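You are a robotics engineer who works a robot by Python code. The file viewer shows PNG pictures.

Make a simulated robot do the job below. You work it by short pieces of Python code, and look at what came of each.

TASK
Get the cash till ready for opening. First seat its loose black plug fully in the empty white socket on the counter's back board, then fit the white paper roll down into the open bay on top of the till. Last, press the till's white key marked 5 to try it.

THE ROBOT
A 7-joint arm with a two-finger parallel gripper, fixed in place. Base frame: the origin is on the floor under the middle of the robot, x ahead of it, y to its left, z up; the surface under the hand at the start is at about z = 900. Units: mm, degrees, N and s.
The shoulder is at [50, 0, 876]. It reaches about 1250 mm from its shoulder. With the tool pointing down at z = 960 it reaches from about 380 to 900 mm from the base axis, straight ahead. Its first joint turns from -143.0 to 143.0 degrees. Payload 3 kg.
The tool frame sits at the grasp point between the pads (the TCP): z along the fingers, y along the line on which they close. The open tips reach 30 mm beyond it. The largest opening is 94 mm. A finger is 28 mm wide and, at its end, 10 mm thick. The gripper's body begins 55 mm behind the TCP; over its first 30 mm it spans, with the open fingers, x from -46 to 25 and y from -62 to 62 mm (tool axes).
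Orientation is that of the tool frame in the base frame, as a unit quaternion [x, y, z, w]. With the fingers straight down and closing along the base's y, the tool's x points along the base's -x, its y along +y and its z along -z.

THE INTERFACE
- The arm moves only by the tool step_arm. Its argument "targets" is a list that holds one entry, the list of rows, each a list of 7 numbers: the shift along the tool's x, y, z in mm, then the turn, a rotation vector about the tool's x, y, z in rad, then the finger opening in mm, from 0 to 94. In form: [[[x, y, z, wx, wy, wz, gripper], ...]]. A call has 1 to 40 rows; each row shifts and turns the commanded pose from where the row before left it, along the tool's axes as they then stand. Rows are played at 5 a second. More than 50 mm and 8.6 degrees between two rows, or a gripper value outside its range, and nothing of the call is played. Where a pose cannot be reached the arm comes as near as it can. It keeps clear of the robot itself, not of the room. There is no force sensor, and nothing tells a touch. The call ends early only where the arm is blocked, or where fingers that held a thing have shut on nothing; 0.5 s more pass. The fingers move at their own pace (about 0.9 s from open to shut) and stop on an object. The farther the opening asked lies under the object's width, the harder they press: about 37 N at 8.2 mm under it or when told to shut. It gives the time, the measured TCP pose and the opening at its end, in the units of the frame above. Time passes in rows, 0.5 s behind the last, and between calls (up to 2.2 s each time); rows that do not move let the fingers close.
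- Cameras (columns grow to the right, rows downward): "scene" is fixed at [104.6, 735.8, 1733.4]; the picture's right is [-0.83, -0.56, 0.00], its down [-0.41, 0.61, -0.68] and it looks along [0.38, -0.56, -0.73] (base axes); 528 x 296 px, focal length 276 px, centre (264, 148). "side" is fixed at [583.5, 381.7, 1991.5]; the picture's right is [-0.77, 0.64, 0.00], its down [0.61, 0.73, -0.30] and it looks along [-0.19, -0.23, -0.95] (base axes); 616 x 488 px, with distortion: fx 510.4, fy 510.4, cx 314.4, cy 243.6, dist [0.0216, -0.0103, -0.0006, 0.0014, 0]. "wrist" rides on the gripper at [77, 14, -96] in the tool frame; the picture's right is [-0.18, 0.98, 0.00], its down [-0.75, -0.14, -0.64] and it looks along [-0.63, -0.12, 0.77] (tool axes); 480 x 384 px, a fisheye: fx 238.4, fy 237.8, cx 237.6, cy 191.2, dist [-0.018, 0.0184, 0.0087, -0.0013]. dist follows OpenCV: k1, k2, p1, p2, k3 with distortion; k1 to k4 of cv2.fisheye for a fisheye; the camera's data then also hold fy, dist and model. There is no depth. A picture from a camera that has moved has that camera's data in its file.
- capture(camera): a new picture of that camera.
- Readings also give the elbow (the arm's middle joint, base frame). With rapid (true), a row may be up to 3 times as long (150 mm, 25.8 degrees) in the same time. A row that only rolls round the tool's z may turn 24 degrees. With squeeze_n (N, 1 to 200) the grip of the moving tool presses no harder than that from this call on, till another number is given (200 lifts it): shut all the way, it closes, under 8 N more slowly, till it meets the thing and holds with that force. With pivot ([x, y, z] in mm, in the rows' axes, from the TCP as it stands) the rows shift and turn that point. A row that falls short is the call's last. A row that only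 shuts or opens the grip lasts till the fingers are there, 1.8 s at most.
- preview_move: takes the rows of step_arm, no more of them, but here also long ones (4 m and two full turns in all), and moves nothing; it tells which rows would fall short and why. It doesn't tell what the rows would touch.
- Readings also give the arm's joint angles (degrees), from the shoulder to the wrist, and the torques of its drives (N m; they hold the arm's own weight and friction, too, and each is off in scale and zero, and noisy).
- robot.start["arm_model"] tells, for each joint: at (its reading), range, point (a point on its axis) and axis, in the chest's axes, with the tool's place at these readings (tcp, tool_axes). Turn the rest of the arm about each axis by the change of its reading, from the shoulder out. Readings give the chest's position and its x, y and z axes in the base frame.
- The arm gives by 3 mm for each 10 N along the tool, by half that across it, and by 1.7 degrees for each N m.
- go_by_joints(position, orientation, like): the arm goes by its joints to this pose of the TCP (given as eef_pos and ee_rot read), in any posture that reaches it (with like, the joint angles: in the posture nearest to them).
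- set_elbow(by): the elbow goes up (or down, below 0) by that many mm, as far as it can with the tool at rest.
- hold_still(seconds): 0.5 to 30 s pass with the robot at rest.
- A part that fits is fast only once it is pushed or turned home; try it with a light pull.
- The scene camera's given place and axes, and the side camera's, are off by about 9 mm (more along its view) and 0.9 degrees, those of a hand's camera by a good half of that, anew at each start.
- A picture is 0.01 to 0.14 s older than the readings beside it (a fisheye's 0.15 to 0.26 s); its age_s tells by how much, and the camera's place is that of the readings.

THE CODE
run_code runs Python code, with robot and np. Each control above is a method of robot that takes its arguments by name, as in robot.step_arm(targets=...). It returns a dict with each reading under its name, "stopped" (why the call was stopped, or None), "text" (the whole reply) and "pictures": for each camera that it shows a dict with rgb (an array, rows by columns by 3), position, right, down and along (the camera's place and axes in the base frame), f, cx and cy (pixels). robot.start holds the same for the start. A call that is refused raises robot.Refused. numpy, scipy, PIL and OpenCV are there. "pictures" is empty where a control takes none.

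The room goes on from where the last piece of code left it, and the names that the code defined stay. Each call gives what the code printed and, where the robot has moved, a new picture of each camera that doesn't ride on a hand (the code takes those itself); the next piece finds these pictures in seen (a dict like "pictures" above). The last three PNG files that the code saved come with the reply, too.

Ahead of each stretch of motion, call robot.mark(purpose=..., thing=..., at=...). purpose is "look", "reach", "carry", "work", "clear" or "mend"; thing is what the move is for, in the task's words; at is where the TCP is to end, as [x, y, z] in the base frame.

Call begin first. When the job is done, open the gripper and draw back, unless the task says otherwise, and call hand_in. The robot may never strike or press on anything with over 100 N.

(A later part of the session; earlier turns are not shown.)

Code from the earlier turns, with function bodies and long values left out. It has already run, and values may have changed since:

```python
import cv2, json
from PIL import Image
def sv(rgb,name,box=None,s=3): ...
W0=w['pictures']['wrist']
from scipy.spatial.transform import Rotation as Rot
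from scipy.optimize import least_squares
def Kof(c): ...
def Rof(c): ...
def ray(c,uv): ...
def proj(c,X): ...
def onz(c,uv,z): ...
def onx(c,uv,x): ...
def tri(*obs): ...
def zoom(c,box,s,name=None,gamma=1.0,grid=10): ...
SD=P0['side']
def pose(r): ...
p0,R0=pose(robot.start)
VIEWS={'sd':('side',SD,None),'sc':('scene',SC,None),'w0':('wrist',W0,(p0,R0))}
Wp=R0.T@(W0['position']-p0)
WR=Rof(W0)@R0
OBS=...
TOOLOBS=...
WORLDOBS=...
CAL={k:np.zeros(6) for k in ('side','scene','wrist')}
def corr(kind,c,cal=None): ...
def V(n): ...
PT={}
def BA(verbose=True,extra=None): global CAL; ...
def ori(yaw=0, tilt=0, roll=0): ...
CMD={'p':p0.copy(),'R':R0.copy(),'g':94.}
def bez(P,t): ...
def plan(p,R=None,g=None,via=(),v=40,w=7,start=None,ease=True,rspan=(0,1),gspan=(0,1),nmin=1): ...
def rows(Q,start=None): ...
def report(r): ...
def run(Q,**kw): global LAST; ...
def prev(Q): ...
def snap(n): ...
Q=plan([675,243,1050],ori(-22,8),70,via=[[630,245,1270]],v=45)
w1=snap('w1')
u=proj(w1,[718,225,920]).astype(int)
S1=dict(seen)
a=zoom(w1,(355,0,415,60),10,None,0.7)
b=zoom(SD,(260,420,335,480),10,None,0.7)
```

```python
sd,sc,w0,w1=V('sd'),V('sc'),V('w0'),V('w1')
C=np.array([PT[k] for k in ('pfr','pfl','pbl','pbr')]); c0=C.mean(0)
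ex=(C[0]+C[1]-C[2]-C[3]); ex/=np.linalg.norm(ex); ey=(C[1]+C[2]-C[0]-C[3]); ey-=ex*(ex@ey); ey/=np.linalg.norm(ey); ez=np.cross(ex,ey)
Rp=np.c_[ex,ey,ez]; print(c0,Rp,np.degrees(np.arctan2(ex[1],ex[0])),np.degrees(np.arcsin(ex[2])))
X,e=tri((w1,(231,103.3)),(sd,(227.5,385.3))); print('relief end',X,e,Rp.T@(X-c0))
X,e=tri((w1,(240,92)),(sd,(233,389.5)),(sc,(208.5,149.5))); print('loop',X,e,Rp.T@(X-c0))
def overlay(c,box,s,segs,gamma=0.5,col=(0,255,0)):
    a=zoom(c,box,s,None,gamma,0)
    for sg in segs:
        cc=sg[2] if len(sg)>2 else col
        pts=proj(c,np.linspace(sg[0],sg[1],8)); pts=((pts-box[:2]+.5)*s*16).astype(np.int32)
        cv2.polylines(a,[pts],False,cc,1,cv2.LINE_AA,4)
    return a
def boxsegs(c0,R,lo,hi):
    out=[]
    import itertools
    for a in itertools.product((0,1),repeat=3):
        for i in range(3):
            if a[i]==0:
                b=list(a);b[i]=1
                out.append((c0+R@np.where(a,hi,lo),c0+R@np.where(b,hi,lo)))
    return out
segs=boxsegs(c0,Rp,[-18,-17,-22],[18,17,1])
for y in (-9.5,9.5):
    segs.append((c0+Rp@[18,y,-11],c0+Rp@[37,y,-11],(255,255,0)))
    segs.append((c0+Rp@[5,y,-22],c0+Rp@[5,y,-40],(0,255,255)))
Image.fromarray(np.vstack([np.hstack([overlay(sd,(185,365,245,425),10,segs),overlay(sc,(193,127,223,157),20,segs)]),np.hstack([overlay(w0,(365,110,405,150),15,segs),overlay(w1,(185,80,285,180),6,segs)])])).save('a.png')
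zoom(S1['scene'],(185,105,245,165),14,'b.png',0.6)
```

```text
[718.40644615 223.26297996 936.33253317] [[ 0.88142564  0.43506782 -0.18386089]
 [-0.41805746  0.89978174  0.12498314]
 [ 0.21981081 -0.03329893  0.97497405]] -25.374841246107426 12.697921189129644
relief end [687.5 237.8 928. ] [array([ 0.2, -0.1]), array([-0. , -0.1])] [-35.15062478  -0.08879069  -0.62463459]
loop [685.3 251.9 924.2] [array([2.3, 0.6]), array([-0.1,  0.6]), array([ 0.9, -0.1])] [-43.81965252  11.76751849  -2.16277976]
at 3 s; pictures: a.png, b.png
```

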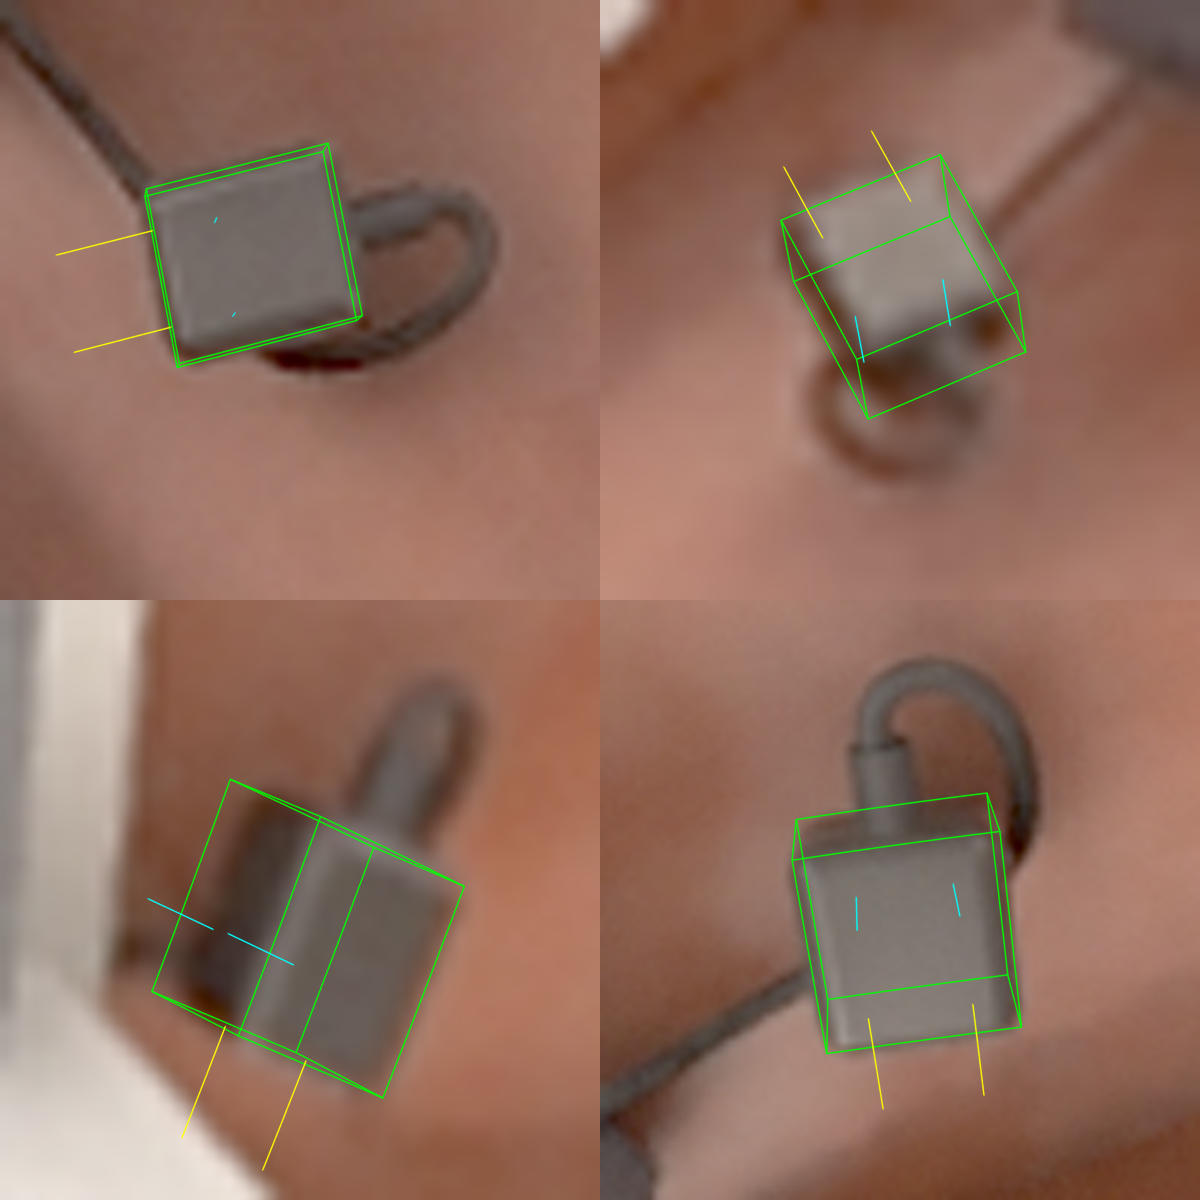

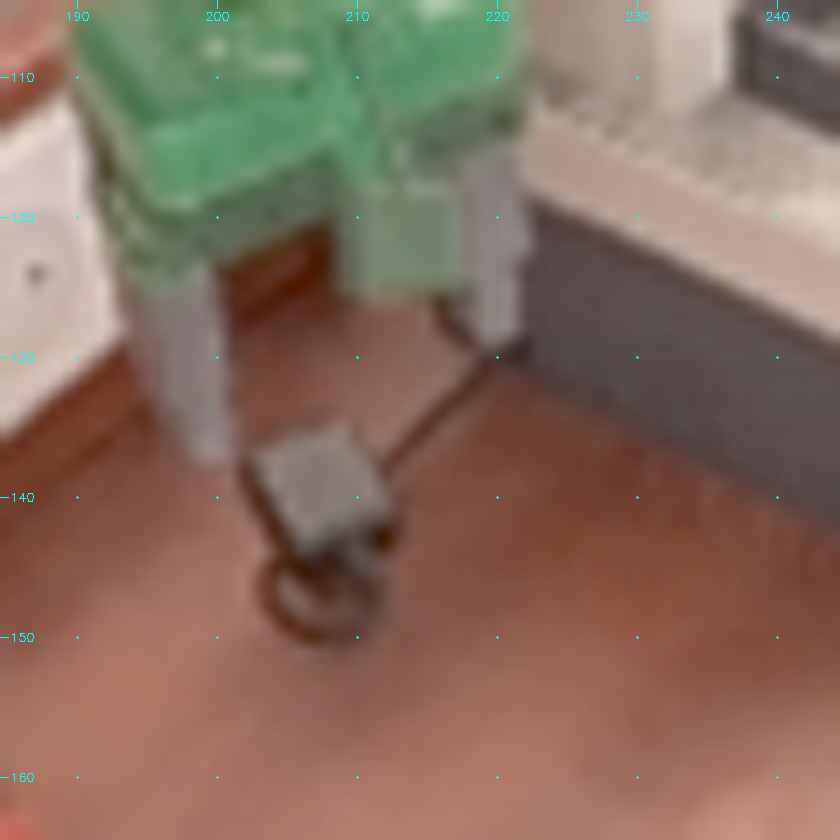

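```python
cab=onz(sd,np.array([(183.3,357),(183.2,362),(186,367.5),(192,375),(199,384),(213,400.3),(222,400)]),902.5); print(cab.round())
print(onz(w1,np.array([(187,162),(200,154),(220,142)]),902.5).round())
segs=[(a,b,(255,0,255)) for a,b in zip(cab[:-1],cab[1:])]
for x in (-10,0,10):
    segs.append((c0+Rp@[x,-9.5,-18],c0+Rp@[x,-9.5,-37],(0,255,255)))
box=(368,118,392,142)
a=overlay(w0,box,30,segs); 
b=w0['rgb'][box[1]:box[3],box[0]:box[2]].astype(float); b=np.clip(b/130,0,1)**0.7*255
b=cv2.resize(b.astype(np.uint8),None,fx=30,fy=30,interpolation=cv2.INTER_NEAREST)
Image.fromarray(np.hstack([a,b])).save('a.png')
for ch in (0,2): print(w0['rgb'][124:139,370:384,ch])
b=w1['rgb'][85:185,190:290].astype(float); b=np.clip(b/150,0,1)**0.8*255
Image.fromarray(cv2.resize(b.astype(np.uint8),None,fx=10,fy=10,interpolation=cv2.INTER_CUBIC)).save('b.png')
```

```text
[[726. 130. 902.]
 [732. 138. 902.]
 [734. 151. 902.]
 [733. 171. 902.]
 [733. 195. 902.]
 [730. 239. 902.]
 [716. 250. 902.]]
[[736. 138. 902.]
 [736. 160. 902.]
 [735. 191. 902.]]
[[140 143 139  83  57  58  60  59  59  57  49  32  22  21]
 [136 140 140  72  52  54  58  57  56  54  40  24  19  20]
 [134 137 126  66  51  53  53  54  55  50  33  21  18  20]
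 [132 133 108  61  52  53  50  51  53  44  26  20  19  19]
 [128 129  93  58  54  52  48  48  49  35  22  19  19  21]
 [124 126  87  54  52  51  47  43  43  31  20  18  19  26]
 [121 121  86  51  49  51  46  40  35  26  19  18  20  30]
 [121 116  82  48  45  47  44  37  28  19  16  17  22  36]
 [120 111  65  33  33  36  37  30  19  16  17  16  27  46]
 [116 113  54  27  29  32  30  22  14  16  17  21  36  55]
 [118 108  52  41  45  42  34  20  14  15  16  24  43  57]
 [114 106  67  64  66  60  45  25  16  15  17  29  49  53]
 [126 103  76  79  83  77  62  35  18  15  19  36  52  50]
 [149 120  88  84  89  89  81  58  35  24  24  46  56  46]
 [162 151 117  91  87  93  90  88  71  49  41  60  53  42]]
[[105 107 101  43  15  14  14  13  13  14  14   6   3   5]
 [102 104 102  32  10  11  14  12  13  15  11   4   6   9]
 [100 101  89  27  10  11  10  12  15  16   8   5   7   9]
 [ 99  99  72  24  12  12   9  11  16  14   5   7   9   9]
 [ 97  96  58  22  15  13   8  10  15  10   5   7   9  12]
 [ 93  94  54  18  14  13  10   8  14   9   6   7  10  17]
 [ 90  89  53  17  13  15  11   9   9   8   6   8  11  20]
 [ 90  85  51  17  14  16  15  11   7   4   6   9  14  26]
 [ 91  83  38   7   8  12  14  10   4   5   9   8  18  36]
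 [ 88  86  29   4   7  11  12   7   3   7   9  12  26  44]
 [ 88  78  23  11  16  17  15   6   5   7   8  15  33  45]
 [ 83  70  28  23  25  23  17   6   4   7   9  20  38  41]
 [ 93  64  30  28  31  28  22   6   0   2   8  25  41  38]
 [117  81  40  29  30  31  29  15   3   0   6  31  42  33]
 [130 114  73  38  28  31  29  31  22  10  11  37  35  27]]
at 3 s; pictures: a.png, b.png
```

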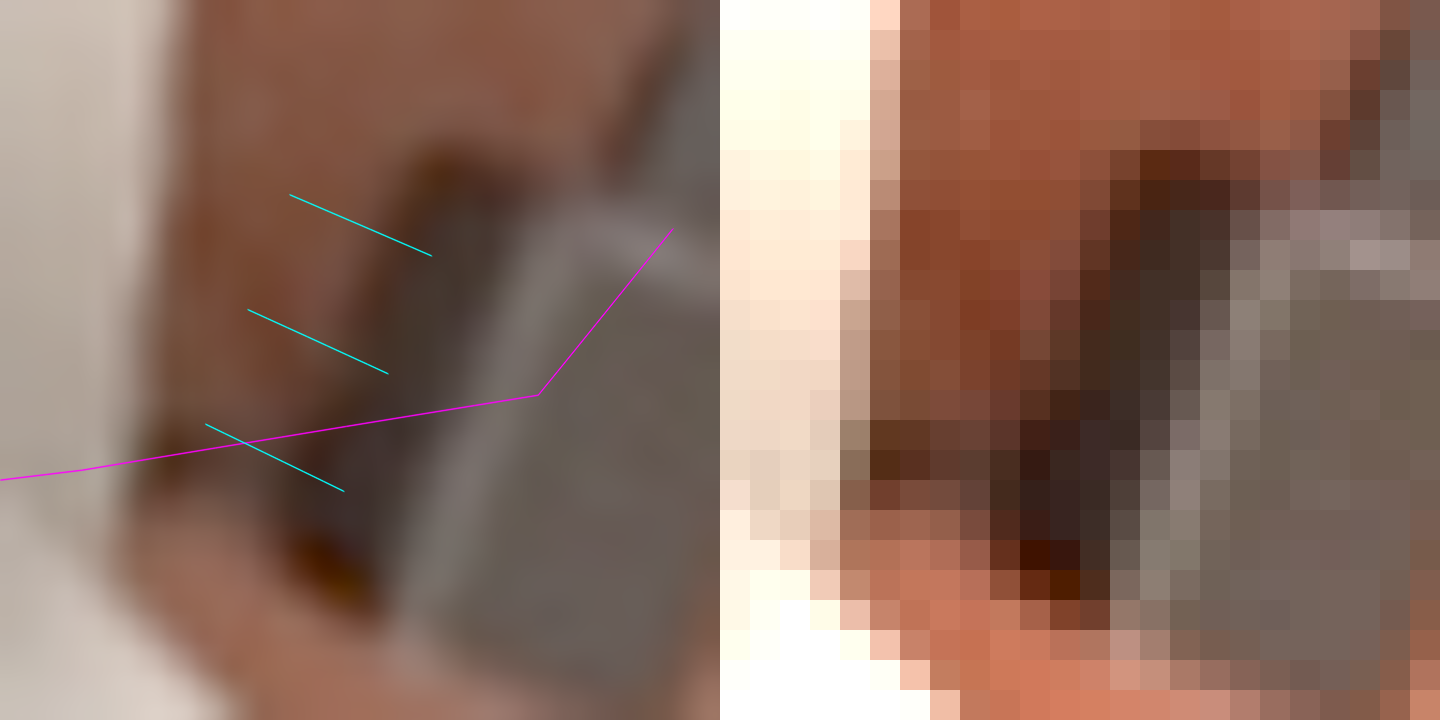

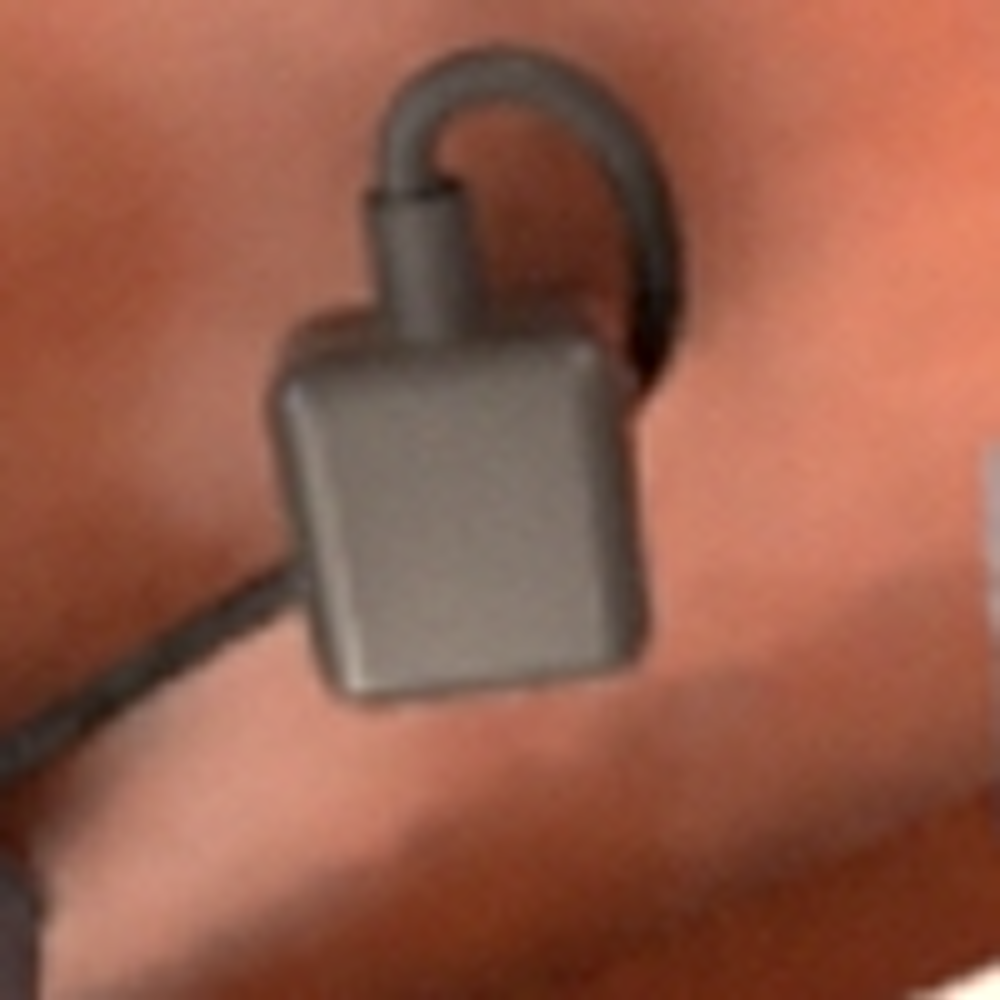

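```python
print('gum body foot',onz(w1,(399.5,45),903),onz(w1,(389,1),903), onz(sd,(327.5,432),903))
X,e=tri((sd,(169.5,80)),(sc,(319,11.3))); print('cam housing centre (tool)',R0.T@(X-p0),e)
X,e=tri((sd,(180,80)),(sc,(324.8,12))); print('cam housing outer',R0.T@(X-p0),e)
print('gum lid corner',tri((sd,(340,444)),(sc,(169.5,117.5))))
def camat(p,R):
    c=dict(W0); c['position']=p+R@Wp; M=WR@R.T; c['right'],c['down'],c['along']=M
    return corr('wrist',c)
pl,Rl=np.array([713,272,975.]),ori(-78,14)
c=camat(pl,Rl); print(c['position'],proj(c,[c0,c0+Rp@[0,9.5,-37],PT['holeR'],PT['holeL']]))
Q=plan(pl,Rl,70,via=[[705,268,1030]],v=25,w=7); prev(Q)
prev([{'p':np.array([720,222,950.]),'R':ori(-25,-12),'g':60},{'p':np.array([745,241,990.]),'R':ori(0,65),'g':60},{'p':np.array([780,241,990.]),'R':ori(0,65),'g':60}])
```

```text
gum body foot [721.71918758 431.62108669 903.        ] [670.73594744 432.25605189 903.        ] [592.50283917 434.80847257 903.        ]
cam housing centre (tool) [  87.1          17.67176443 -114.13557176] [array([ 0.1, -0.7]), array([-0.3,  0.2])]
cam housing outer [ 102.7          22.17175543 -114.14457176] [array([ 0.7, -4.8]), array([-2. ,  1.2])]
gum lid corner (array([ 584.6,  437.1, 1273.1]), [array([-0.1, -1.1]), array([-0.5,  0.1])])
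[ 708.12042763  370.40313661 1047.69618078] [[236.68914756 186.44858249]
 [247.01694212 149.9145387 ]
 [359.9865802  222.85384881]
 [371.86963904 208.15564313]]
12 every row is in reach
3 every row is in reach
at 3 s; pictures: scene, side
```

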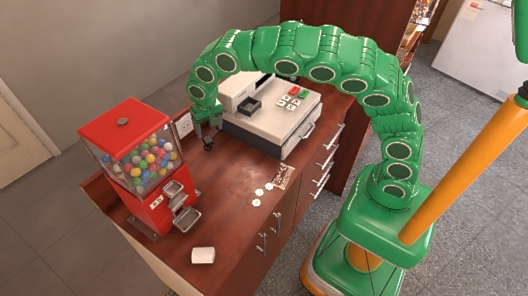

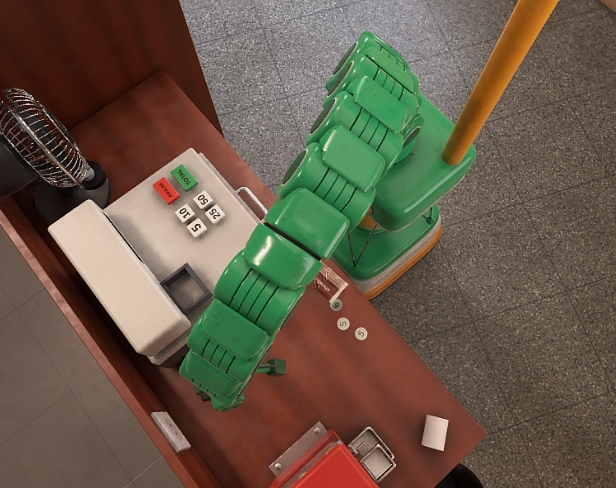

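```python
robot.mark(purpose='look',thing='black plug (its pins)',at=pl.tolist())
run(Q)
w2=snap('w2')
sv(w2['rgb'],'a.png',s=2.5)
zoom(w2,(175,125,285,225),10,'b.png',0.6)
```

```text
t 6.2 pos [714.6 271.8 976.3] err [ 1.6 -0.2  1.3] roterr [0.01 0.26 0.07] open 70.1 stopped None
  q [1.2, 16.1, -20.4, 10.5, 12.7, 29.0, 107.3] tau [-0.65, -27.02, 7.44, -4.55, -0.38, 0.12, -0.01] elbow [472.5, 219.7, 1304.2]
at 6 s; pictures: scene, side, a.png, b.png
```

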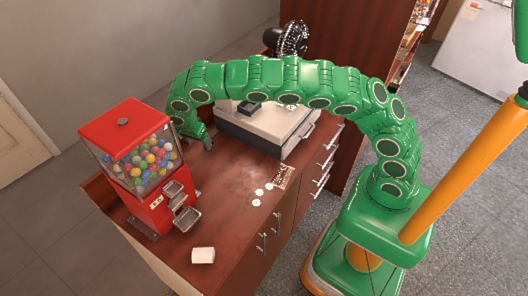

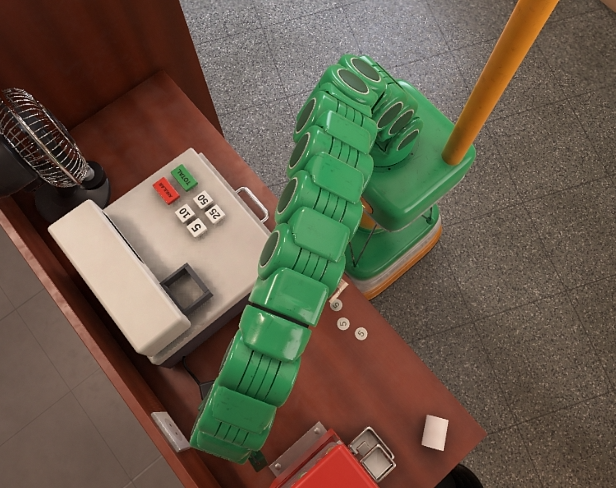

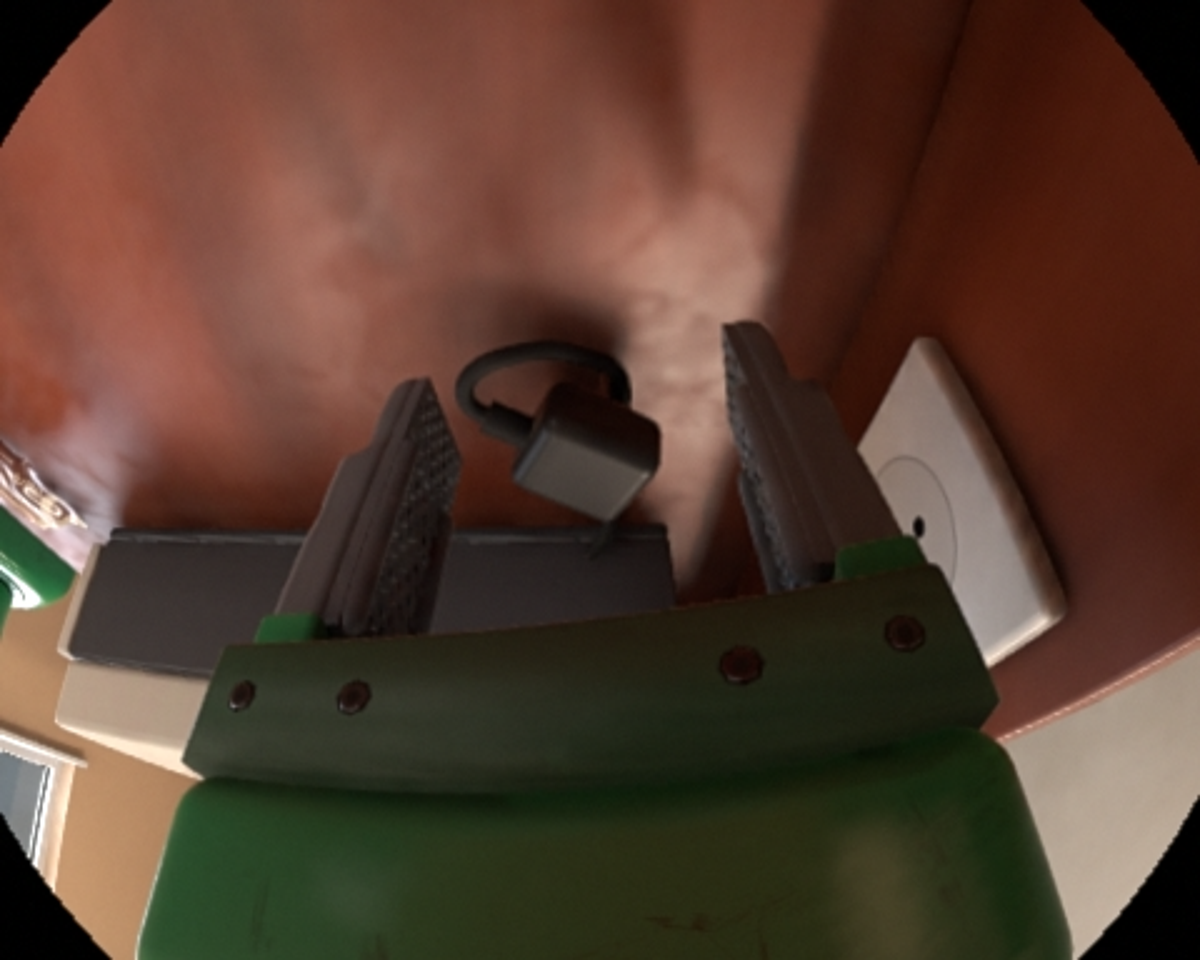

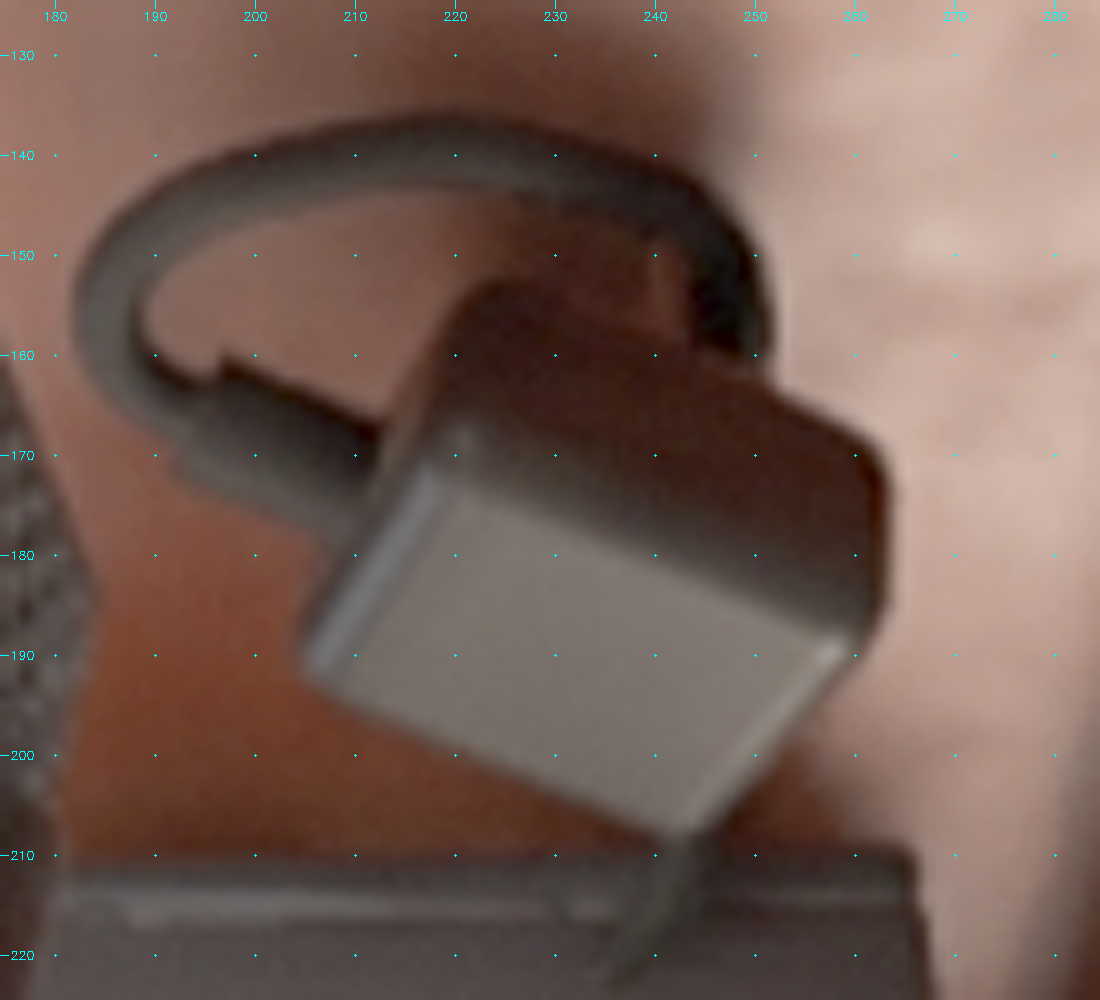

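```python
box=(215,135,260,172)
b=w2['rgb'][box[1]:box[3],box[0]:box[2]].astype(float); b=np.clip(b/70,0,1)**0.9*255
a=zoom(b.astype(np.uint8),(0,0,45,37),17,None,1,0)
segs=[]
for x in (-10,0,10):
  for y in (-9.5,9.5):
    segs.append((c0+Rp@[x,y,-18],c0+Rp@[x,y,-37],(0,255,255)))
a2=overlay(w2,box,17,segs,0.4)
Image.fromarray(np.hstack([a,a2])).save('a.png')
print(w2['rgb'][143:162,228:247,0])
zoom(w2,(335,125,435,275),7,'b.png',0.7)
```

```text
[[25 25 24 21 18 18 17 14 13 11 10  8  9 10  9 11 15 30 51]
 [22 22 23 19 17 16 14 13 12 11 10 10 12 12 10 11  9 16 35]
 [23 23 23 18 16 14 15 14 14 12 11 11 12 11 11 10  9 10 22]
 [27 25 25 20 19 18 18 17 14 14 12 11 13 11 11 11 10 10 12]
 [27 26 26 25 25 24 22 22 19 17 15 11 11 12 11 12 11  9  9]
 [27 27 25 26 23 24 24 25 24 22 18 13 15 16 15 12 12 10  8]
 [26 25 25 24 24 24 25 24 24 23 22 22 27 25 20 13 11  8  8]
 [27 28 25 25 23 24 24 25 23 24 24 27 35 32 25 17 10  7  5]
 [28 26 25 22 22 25 25 23 23 24 24 28 39 35 28 22 10  7  3]
 [26 25 23 24 24 24 25 23 24 24 24 29 39 36 30 23 11  6  3]
 [21 22 22 23 26 26 25 23 23 24 26 28 38 38 32 21  8  3  3]
 [19 19 19 23 27 27 25 25 24 24 27 31 40 40 33 22  8  4  3]
 [18 17 19 21 25 27 27 28 25 25 28 33 39 40 33 20 10  4  2]
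 [18 18 20 21 22 23 25 26 26 29 32 34 38 39 32 20 10  4  3]
 [16 16 18 20 20 21 21 24 24 27 30 34 37 38 33 22 11  6  3]
 [15 16 18 18 20 20 21 20 22 21 23 27 29 33 33 25 12  6  4]
 [16 17 19 18 18 19 21 21 21 21 21 21 24 26 25 23 14 12  9]
 [18 18 19 19 18 18 20 20 20 19 19 20 21 21 22 22 20 22 21]
 [19 18 19 18 18 18 21 20 20 19 19 18 20 21 21 22 21 27 26]]
at 6 s; pictures: a.png, b.png
```

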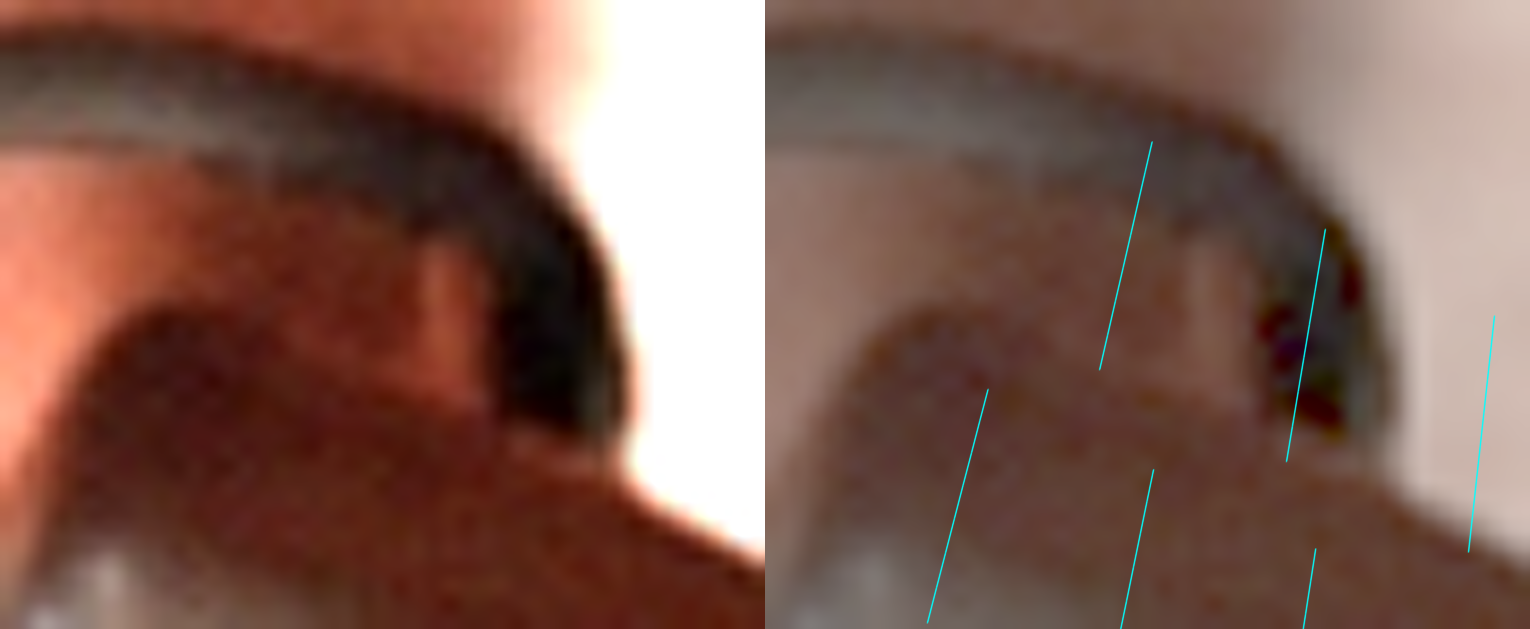

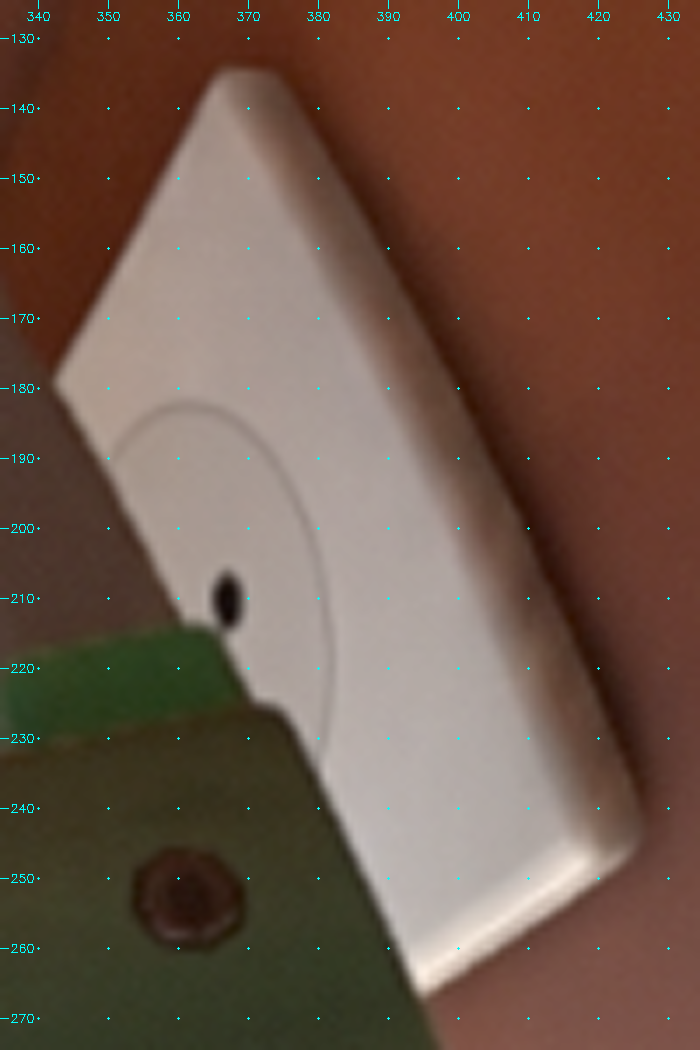

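```python
OBS['holeL']['w2']=(367,210.3)
OBS['pfr']['w2']=(242.7,208);OBS['pfl']['w2']=(259.8,188);OBS['pbr']['w2']=(205.5,191.5);OBS['pbl']['w2']=(218.3,169.5)
OBS['sockBL']['w2']=(366,134.5)
TOOLOBS+=[('w1',(14,-35,30),(171.3,150),1),('w1',(-14,-35,30),(184.6,184),1),('w1',(14,35,30),(288.7,129),1)]
BA()
sd,sc,w0,w1,w2=[V(k) for k in ('sd','sc','w0','w1','w2')]
from scipy.spatial import ConvexHull
from scipy.ndimage import map_coordinates, gaussian_filter
import itertools
ii=np.arange(600)+.5; ph=np.arccos(1-2*ii/600); th=np.pi*(1+5**.5)*ii
SPH=np.c_[np.cos(th)*np.sin(ph),np.sin(th)*np.sin(ph),np.cos(ph)]
SG=np.array(list(itertools.product((-1,1),repeat=3)))
def rb_outline(c,ctr,R,half,r,step=1.):
    pts=((SG*(half-r))[:,None]+SPH[None]*r).reshape(-1,3)@R.T+ctr
    return outline(c,pts,step)
def outline(c,pts,step=1.):
    u=proj(c,pts); h=u[ConvexHull(u).vertices]; h=np.vstack([h,h[:1]])
    L=np.r_[0,np.cumsum(np.linalg.norm(np.diff(h,axis=0),axis=1))]; s=np.arange(0,L[-1],step)
    o=np.c_[np.interp(s,L,h[:,0]),np.interp(s,L,h[:,1])]
    t=np.roll(o,-1,0)-np.roll(o,1,0); t/=np.linalg.norm(t,axis=1)[:,None]
    return o,np.c_[t[:,1],-t[:,0]]
def edges(c,o,n,rng=2.5,thr=5,sign=1,wts=(1,0,0)):
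    img=gaussian_filter(c['rgb'].astype(float)@np.array(wts,float),0.6)
    s=np.arange(-rng,rng+.01,.1); P=o[:,None]+n[:,None]*s[None,:,None]
    f=lambda P: map_coordinates(img,[P[...,1],P[...,0]],order=3)
    g=sign*(f(P+n[:,None]*.5)-f(P-n[:,None]*.5)); k=g.argmax(1); m=g.max(1)
    ok=(m>thr)&(k>0)&(k<len(s)-1)
    return P[np.arange(len(o)),k][ok]
def rb_res(c,E,ctr,R,half,r):
    d=ray(c,E)@R; o=R.T@(c['position']-ctr); D=np.linalg.norm(o)
    lo=np.full(len(d),D-60.); hi=np.full(len(d),D+60.)
    def sdf(t):
        q=np.abs(o+d*t[:,None])-(half-r); return np.linalg.norm(np.maximum(q,0),axis=1)+np.minimum(q.max(1),0)
    for i in range(40):
        a=lo+(hi-lo)*.382;b=lo+(hi-lo)*.618; m=sdf(a)<sdf(b); hi=np.where(m,b,hi); lo=np.where(m,lo,a)
    return (sdf((lo+hi)/2)-r)*c['f']/D
def dots(c,box,s,sets,gamma=0.5):
    a=zoom(c,box,s,None,gamma,0)
    for pts,col in sets:
        for p in pts: cv2.circle(a,tuple(((p-box[:2]+.5)*s).round().astype(int).tolist()),1,col,-1)
    return a
C=np.array([PT[k] for k in ('pfr','pfl','pbl','pbr')]); c0=C.mean(0)
x=np.r_[c0-9*Rp[:,2],Rot.from_matrix(Rp).as_rotvec(),18.5,16.5,10.5,3]
cams={'sd':sd,'w0':w0,'w1':w1,'w2':w2}
for it in range(4):
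    E={}
    for k,c in cams.items():
        o,n=rb_outline(c,x[:3],Rot.from_rotvec(x[3:6]).as_matrix(),x[6:9],x[9]); E[k]=edges(c,o,n,2.5 if it<2 else 1.2,6)
    s=least_squares(lambda x:np.concatenate([rb_res(cams[k],E[k],x[:3],Rot.from_rotvec(x[3:6]).as_matrix(),x[6:9],x[9]) for k in cams]),x,loss='soft_l1',f_scale=.3,diff_step=1e-5,x_scale=[1,1,1,.05,.05,.05,1,1,1,1]); x=s.x
    print(x.round(2),Rot.from_rotvec(x[3:6]).as_euler('ZYX',degrees=True).round(1),np.std(s.fun))
PL=x.copy(); Rp=Rot.from_rotvec(x[3:6]).as_matrix(); pc=x[:3]
ims=[]
for k,box,sx in (('sd',(190,370,230,410),15),('w0',(365,110,405,150),15),('w1',(205,105,265,165),10),('w2',(195,140,270,215),8)):
    c=cams[k]; o,n=rb_outline(c,pc,Rp,x[6:9],x[9],.5)
    pins=np.vstack([proj(c,pc+np.linspace([0,y,-x[8]],[0,y,-x[8]-19],20)@Rp.T) for y in (-9.5,9.5)])
    ims.append(dots(c,box,sx,[(o,(0,255,0)),(E[k],(255,0,255)),(pins,(0,255,255))]))
Image.fromarray(np.vstack([np.hstack(ims[:2]),np.hstack(ims[2:])])).save('a.png')
```

```text
{'side': array([-0.16,  0.68,  5.83, -0.38, -0.28, -0.03]), 'scene': array([-0.1 ,  0.74, 20.28,  0.55, -0.03, -0.04]), 'wrist': array([-0.32, -1.77, -1.82,  0.36, -0.85, -0.61])} [0.46 0.6  0.77 0.18 0.1  0.12] 51.58463902288764
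holeR [802.  233.8 983.3] [1.  0.7 1.2] {'sd': (-0.0, 0.1), 'sc': (0.1, 0.0), 'w0': (-0.0, -0.3), 'w1': (-0.0, 0.1)}
holeL [801.6 252.4 982.5] [0.7 0.9 0.8] {'sd': (0.1, -0.2), 'sc': (0.3, 0.1), 'w0': (-0.2, -0.6), 'w2': (0.3, 0.1)}
pfr [723.  204.6 946.3] [0.5 0.7 0.8] {'sd': (0.0, 0.3), 'sc': (0.3, -0.3), 'w0': (0.4, 0.1), 'w1': (-0.3, 0.2), 'w2': (-0.0, -0.2)}
pfl [734.7 232.2 946.8] [0.5 0.7 0.8] {'sd': (0.5, -0.4), 'sc': (0.0, -0.2), 'w0': (1.1, -0.4), 'w1': (-0.5, -0.0), 'w2': (0.7, -0.1)}
pbr [692.7 218.6 938.3] [0.5 0.6 0.8] {'sd': (-0.0, 0.4), 'sc': (0.2, 0.1), 'w0': (0.1, 0.4), 'w1': (-0.2, 1.1), 'w2': (-0.6, -0.5)}
pbl [704.2 246.7 940.3] [0.4 0.6 0.8] {'sd': (0.2, -0.4), 'sc': (-0.4, -0.4), 'w0': (1.0, 0.1), 'w1': (-0.4, 0.3), 'w2': (0.0, -0.4)}
k5 [ 538.7  -29.5 1032.2] [0.9 0.8 2. ] {'sd': (-0.0, -0.2), 'sc': (0.0, 0.3), 'w0': (0.1, 0.1)}
k10 [ 538.8  -69.  1032.2] [0.9 0.8 2.2] {'sd': (0.1, -0.2), 'sc': (-0.2, 0.2), 'w0': (0.0, 0.1)}
k25 [ 493.7  -29.1 1031.6] [0.9 0.8 2. ] {'sd': (-0.1, -0.1), 'sc': (0.3, 0.2), 'w0': (0.1, 0.1)}
k50 [ 493.7  -69.  1031.8] [0.9 0.8 2.3] {'sd': (0.0, -0.1), 'sc': (0.2, 0.1), 'w0': (0.1, 0.1)}
total [ 494.2 -133.4 1031. ] [1.  1.  2.9] {'sd': (-0.1, -0.1), 'sc': (0.2, 0.1), 'w0': (0.1, 0.0)}
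coin1 [408.4 251.6 902.7] [1.3 1.5 3.8] {'sd': (-0.0, 0.2), 'sc': (0.4, -0.1)}
coin2 [424.1 292.5 905.6] [1.  1.2 2. ] {'sd': (-0.1, 0.4), 'sc': (-0.0, -0.3), 'w0': (-0.1, -0.5)}
coin3 [408.5 331.6 904.5] [1.3 1.4 3.7] {'sd': (0.0, 0.1), 'sc': (0.2, -0.1)}
bayFR [ 596.5   24.5 1048.9] [0.7 1.3 1.1] {'sd': (-0.3, 0.2), 'sc': (0.1, 0.0), 'w1': (-0.2, -0.1)}
bayFL [ 596.3   99.3 1049.3] [0.6 0.9 0.8] {'sc': (-0.2, 0.6), 'w0': (-0.1, -0.0), 'w1': (-0.1, 0.1)}
bayBR [ 659.3   24.9 1049.6] [0.8 1.3 1.2] {'sd': (-0.3, 0.3), 'sc': (-0.5, -0.3), 'w1': (-0.3, -0.2)}
bayBL [ 658.7  100.3 1050.1] [0.7 0.9 0.9] {'sc': (-0.6, 0.0), 'w0': (-0.0, 0.3), 'w1': (-0.2, -0.1)}
plate [588.8 407.6 904.8] [1.1 1.1 3.7] {'sd': (-0.0, -0.1), 'sc': (-0.1, 0.0)}
bar1 [372.  130.  903.9] [1.4 1.8 4. ] {'sd': (0.0, -0.1), 'sc': (-0.1, 0.0)}
bar2 [357.6 234.5 901.5] [1.4 1.6 3.8] {'sd': (-0.0, 0.1), 'sc': (0.2, -0.1)}
sockBL [801.9 284.4 943.1] [0.8 0.8 1.1] {'sd': (0.3, -0.2), 'sc': (0.2, -0.4), 'w0': (-0.2, -0.1), 'w2': (0.2, -0.1)}
sockBR [801.6 203.1 943.5] [1.3 0.8 1.7] {'sd': (-0.1, -0.2), 'sc': (-0.3, 0.1), 'w1': (0.1, -0.0)}
bayFLb [ 596.3   99.4 1020.5] [0.6 0.8 0.9] {'w1': (-0.4, -0.1), 'sd': (-0.1, 0.3), 'sc': (-0.3, 0.7), 'w0': (-0.2, 0.4)}
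bayBLb [ 662.1   92.5 1017. ] [1.9 4.8 3.1] {'w1': (0.0, 0.0), 'sc': (0.1, 0.1)}
plate2 [717.3 406.5 909.3] [1.  1.  2.1] {'w1': (0.0, -0.1), 'sd': (-0.2, -0.0)}
screw2 [702.7 418.7 910. ] [1.  1.1 2.1] {'w1': (-0.0, 0.0), 'sd': (0.0, -0.0)}
[715.91 224.4  933.86  -0.08  -0.19  -0.43  19.54  17.62  12.52   6.6 ] [-24.8 -11.4  -2.1] 0.428096840016188
[715.91 224.41 933.88  -0.08  -0.19  -0.44  19.54  17.64  12.55   6.66] [-24.8 -11.4  -2.2] 0.47864958923596107
[715.88 224.45 933.9   -0.08  -0.19  -0.43  19.57  17.63  12.51   6.64] [-24.8 -11.4  -1.9] 0.29142427868967063
[715.88 224.47 933.92  -0.07  -0.19  -0.43  19.56  17.64  12.49   6.62] [-24.8 -11.3  -1.6] 0.27573518937221403
at 6 s; pictures: a.png
```

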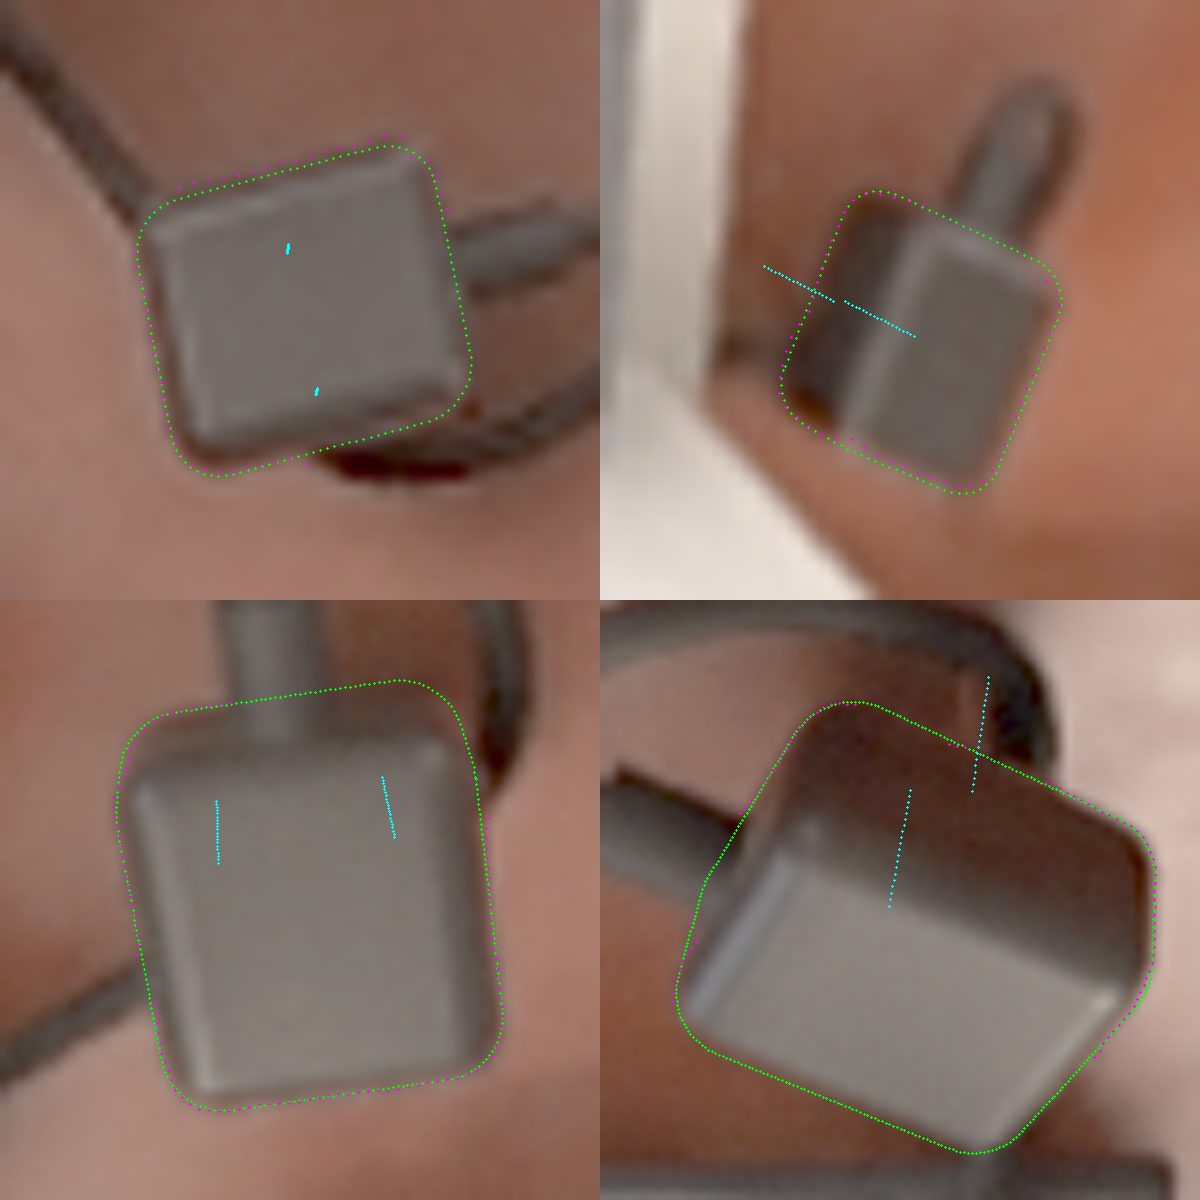

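```python
for k in ('pfr','pfl','pbr','pbl','bayBLb'): OBS.pop(k,None)
OBS['sockBL'].pop('w2')
DV={}
def corr2(c,d):
    return corr('a',c,{'a':d})
def V(n):
    c=corr(VIEWS[n][0],VIEWS[n][1]); return corr2(c,DV[n]) if n in DV else c
def V0(n): return corr(VIEWS[n][0],VIEWS[n][1])
# plug centre as a point feature, per view from outline
OBS['plug']={}
for k,c in cams.items():
    Rc=Rof(c); s=least_squares(lambda d:rb_res(c,E[k],pc+Rc[:2].T@d,Rp,PL[6:9],PL[9]),[0.01,0.01],loss='soft_l1',f_scale=.3,diff_step=None,jac='3-point')
    OBS['plug'][k]=tuple(proj(c,pc+Rc[:2].T@s.x)); print(k,s.x)
def BA(verbose=True,extra=None,sp=.6,sr=.15):
    global CAL
    names=[n for n in OBS if len(OBS[n])>1]; wv=[v for v in VIEWS if VIEWS[v][0]=='wrist']; o=18+6*len(wv)
    x0=np.r_[CAL['side'],CAL['scene'],CAL['wrist'],np.zeros(6*len(wv)),np.concatenate([tri(*[(V(v),uv) for v,uv in OBS[n].items()])[0] for n in names])]
    def f(x):
        cal={'side':x[:6],'scene':x[6:12],'wrist':x[12:18]}
        c0s={v:corr(VIEWS[v][0],VIEWS[v][1],cal) for v in VIEWS}; cs=dict(c0s)
        X=x[o:].reshape(-1,3); r=[x[:6]/[5,5,11,.55,.55,.55],x[6:12]/[5,5,11,.55,.55,.55],x[12:18]/[3,3,5,.35,.35,.35]]
        for i,v in enumerate(wv):
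            d=x[18+6*i:24+6*i]; cs[v]=corr2(cs[v],d); r.append(d/[sp,sp,sp,sr,sr,sr])
        for v in cs:
            idx=[i for i,n in enumerate(names) if v in OBS[n]]
            if idx: r.append(((proj(cs[v],X[idx])-np.array([OBS[names[i]][v] for i in idx]))/0.35).ravel())
        for v,t,uv,s in TOOLOBS:
            p,R=VIEWS[v][2]; r.append((proj(c0s[v],p+R@np.array(t))-uv)/s)
        for v,Xw,uv,s in WORLDOBS: r.append((proj(cs[v],Xw)-uv)/s)
        if extra: r.append(np.array(extra(dict(zip(names,X)))))
        return np.concatenate(r)
    s=least_squares(f,x0,loss='soft_l1',f_scale=2)
    x=s.x; CAL={'side':x[:6],'scene':x[6:12],'wrist':x[12:18]}
    for i,v in enumerate(wv): DV[v]=x[18+6*i:24+6*i]
    sd=np.sqrt(np.diag(np.linalg.inv(s.jac.T@s.jac)))
    for i,n in enumerate(names): PT[n]=x[o+3*i:o+3+3*i]
    print({k:v.round(2) for k,v in CAL.items()},sd[12:18].round(2),s.cost); print({k:v.round(2) for k,v in DV.items()})
    for i,n in enumerate(names):
        if verbose is True or n in verbose: print(n,PT[n].round(1),sd[o+3*i:o+3+3*i].round(1),{v:tuple((proj(V(v),PT[n])-uv).round(1).tolist()) for v,uv in OBS[n].items()})
    print('tool',[(proj(V0(v),VIEWS[v][2][0]+VIEWS[v][2][1]@np.array(t))-uv).round(1).tolist() for v,t,uv,s in TOOLOBS],[(proj(V(v),X)-uv).round(1).tolist() for v,X,uv,s in WORLDOBS])
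def ext(P):
    return [(P['holeR'][0]-P['holeL'][0])/.3,(P['holeR'][2]-P['holeL'][2])/.1,(P['plate'][2]-P['plate2'][2])/.3,(P['coin1'][2]-P['coin2'][2])/.3,(P['coin3'][2]-P['coin2'][2])/.3,(P['plate'][2]-P['coin2'][2])/1.5,
      *[(P[k][2]-P['k5'][2])/.2 for k in ('k10','k25','k50','total')],*[(P[k][2]-P['bayFR'][2])/.2 for k in ('bayFL','bayBR','bayBL')]]
BA(extra=ext)
for v in ('w0','w1','w2'):
    p,R=VIEWS[v][2]; c=VIEWS[v][1]; print(R.T@(c['position']-p),(Rof(c)@R)[2])
```

```text
sd [-0.15020304 -0.89382628]
w0 [-0.13079441 -0.58466221]
w1 [0.10819581 0.04917703]
w2 [-0.01717729  0.00259594]
{'side': array([-0.08, -0.95,  8.3 , -0.3 , -0.18, -0.15]), 'scene': array([-2.47, -0.06, 23.75,  0.57, -0.18,  0.06]), 'wrist': array([ 1.4 , -1.38,  1.15,  0.08, -0.36, -0.43])} [0.57 0.58 0.84 0.19 0.18 0.15] 33.76921534883351
{'w0': array([ 0.13,  0.35, -0.11,  0.07, -0.06, -0.05]), 'w1': array([-1.03, -0.12, -0.13, -0.02,  0.18, -0.03]), 'w2': array([ 0.33, -0.38, -0.32, -0.07, -0.07,  0.01])}
holeR [803.4 230.8 979.2] [0.9 0.9 1. ] {'sd': (0.0, -0.0), 'sc': (0.2, 0.1), 'w0': (-0.0, -0.1), 'w1': (0.1, 0.0)}
holeL [803.4 249.7 979.2] [0.8 1.  1. ] {'sd': (-0.0, -0.1), 'sc': (0.2, 0.0), 'w0': (0.0, -0.1), 'w2': (0.1, -0.0)}
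k5 [ 539.4  -30.8 1031.5] [0.8 0.8 1.4] {'sd': (-0.0, -0.1), 'sc': (0.0, 0.2), 'w0': (0.0, 0.0)}
k10 [ 539.5  -70.1 1031.5] [0.9 0.8 1.4] {'sd': (0.1, -0.0), 'sc': (-0.2, 0.2), 'w0': (-0.1, 0.0)}
k25 [ 494.6  -30.2 1031.5] [0.8 0.9 1.4] {'sd': (-0.2, -0.0), 'sc': (0.2, 0.0), 'w0': (0.1, -0.0)}
k50 [ 494.5  -70.  1031.5] [0.9 0.9 1.4] {'sd': (-0.0, 0.1), 'sc': (0.2, 0.0), 'w0': (0.0, 0.0)}
total [ 494.9 -133.9 1031.5] [1.  1.  1.4] {'sd': (-0.1, -0.0), 'sc': (0.2, -0.0), 'w0': (0.1, -0.0)}
coin1 [409.7 250.  902.6] [1.1 1.4 1.6] {'sd': (0.1, 0.1), 'sc': (0.2, -0.3)}
coin2 [425.4 290.3 902.7] [1.1 1.3 1.5] {'sd': (-0.2, 0.3), 'sc': (-0.1, -0.2), 'w0': (-0.0, -0.6)}
coin3 [409.8 329.7 902.7] [1.2 1.4 1.6] {'sd': (0.0, 0.1), 'sc': (0.1, -0.0)}
bayFR [ 596.4   23.  1048.3] [0.7 1.  0.9] {'sd': (0.0, 0.1), 'sc': (0.3, -0.1), 'w1': (0.1, -0.1)}
bayFL [ 596.6   97.1 1048.3] [0.6 0.9 0.9] {'sc': (-0.0, 0.4), 'w0': (0.1, -0.2), 'w1': (-0.0, 0.3)}
bayBR [ 659.4   22.8 1048.4] [0.8 1.  0.9] {'sd': (-0.1, 0.1), 'sc': (-0.3, -0.5), 'w1': (-0.1, -0.3)}
bayBL [ 659.2   97.9 1048.3] [0.7 0.9 0.9] {'sc': (-0.4, -0.1), 'w0': (-0.0, 0.4), 'w1': (-0.2, -0.2)}
plate [590.  405.5 903.4] [1.1 1.3 1.6] {'sd': (0.1, -0.1), 'sc': (-0.3, -0.1)}
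bar1 [373.1 128.3 902.5] [1.2 1.6 2.9] {'sd': (0.0, -0.1), 'sc': (-0.2, 0.1)}
bar2 [358.8 232.7 899.9] [1.2 1.5 2.8] {'sd': (-0.0, 0.1), 'sc': (0.1, -0.0)}
sockBL [804.3 282.1 937.7] [1.1 1.1 1.8] {'sd': (0.2, 0.0), 'sc': (0.0, -0.1), 'w0': (-0.2, 0.2)}
sockBR [803.2 199.5 938.7] [1.2 1.1 1.6] {'sd': (-0.2, -0.6), 'sc': (-0.1, 0.2), 'w1': (0.3, -0.0)}
bayFLb [ 596.5   97.2 1019.2] [0.7 0.8 0.9] {'w1': (-0.1, 0.0), 'sd': (-0.0, 0.0), 'sc': (-0.1, 0.6), 'w0': (-0.1, 0.1)}
plate2 [719.3 404.8 903.4] [1.1 1.2 1.6] {'w1': (-0.1, -0.1), 'sd': (-0.0, 0.2)}
screw2 [704.3 416.8 905.5] [1.1 1.3 1.9] {'w1': (-0.0, 0.1), 'sd': (0.1, -0.0)}
plug [716.7 221.4 930. ] [0.7 0.9 1.1] {'sd': (0.2, 0.1), 'w0': (0.0, 0.2), 'w1': (-0.1, 0.1), 'w2': (-0.0, -0.1)}
tool [[0.9, 0.8], [1.1, 1.7], [-0.0, 0.9], [0.0, 0.6], [0.3, -1.9], [0.6, -1.2], [-3.5, -0.8]] [[0.0, 0.3], [0.5, -0.8], [-0.5, -1.1], [-0.3, -0.8]]
[ 76.7         14.20837139 -95.82860837] [-0.63093451 -0.11664621  0.76701715]
[ 76.18554548  15.93676922 -98.24348348] [-0.63033825 -0.11897244  0.76715008]
[ 75.57333098  12.62758703 -95.783901  ] [-0.62911431 -0.11789083  0.76832086]
at 6 s; pictures: none, as the robot has not moved
```

```python
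r=robot.capture(camera='wrist'); print(r.keys()); c=r['pictures']['wrist']; a=VIEWS['w2'][1]
print(a['position'],c['position'],a['along'],c['along'])
def shift(a,b,box):
    g=lambda c: cv2.cvtColor(c['rgb'],cv2.COLOR_RGB2GRAY)[box[1]:box[3],box[0]:box[2]].astype(np.float32)
    M=np.eye(2,3,dtype=np.float32); return cv2.findTransformECC(g(a),g(b),M,cv2.MOTION_TRANSLATION)[1][:,2]
print(shift(a,c,(195,130,275,215)),shift(a,c,(360,125,430,215)))
r2=robot.capture(camera='wrist'); c2=r2['pictures']['wrist']; print(c2['position'],shift(c,c2,(195,130,275,215)))
def tcp_from(c):
    R=Rof(c).T@WR; return c['position']-R@Wp,R
for cc in (a,c,c2):
    p,R=tcp_from(cc); print(p-CMD['p'],np.degrees(Rot.from_matrix(R@CMD['R'].T).as_rotvec()))
```

```text
dict_keys(['stopped', 'text', 'taken', 'pictures'])
[ 707.1  368.8 1051. ] [ 707.1  368.8 1051. ] [ 0.0486 -0.8033 -0.5936] [ 0.0486 -0.8033 -0.5936]
[-0.0067182  -0.00507876] [ 0.00094885 -0.01054152]
[ 707.1  368.8 1051. ] [0.00390027 0.00463129]
[ 0.09404683 -1.4645028   1.32705381] [0.11825861 0.40031156 0.0696973 ]
[ 0.09404683 -1.4645028   1.32705381] [0.11825861 0.40031156 0.0696973 ]
[ 0.09404683 -1.4645028   1.32705381] [0.11825861 0.40031156 0.0696973 ]
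at 6 s; pictures: none, as the robot has not moved
```

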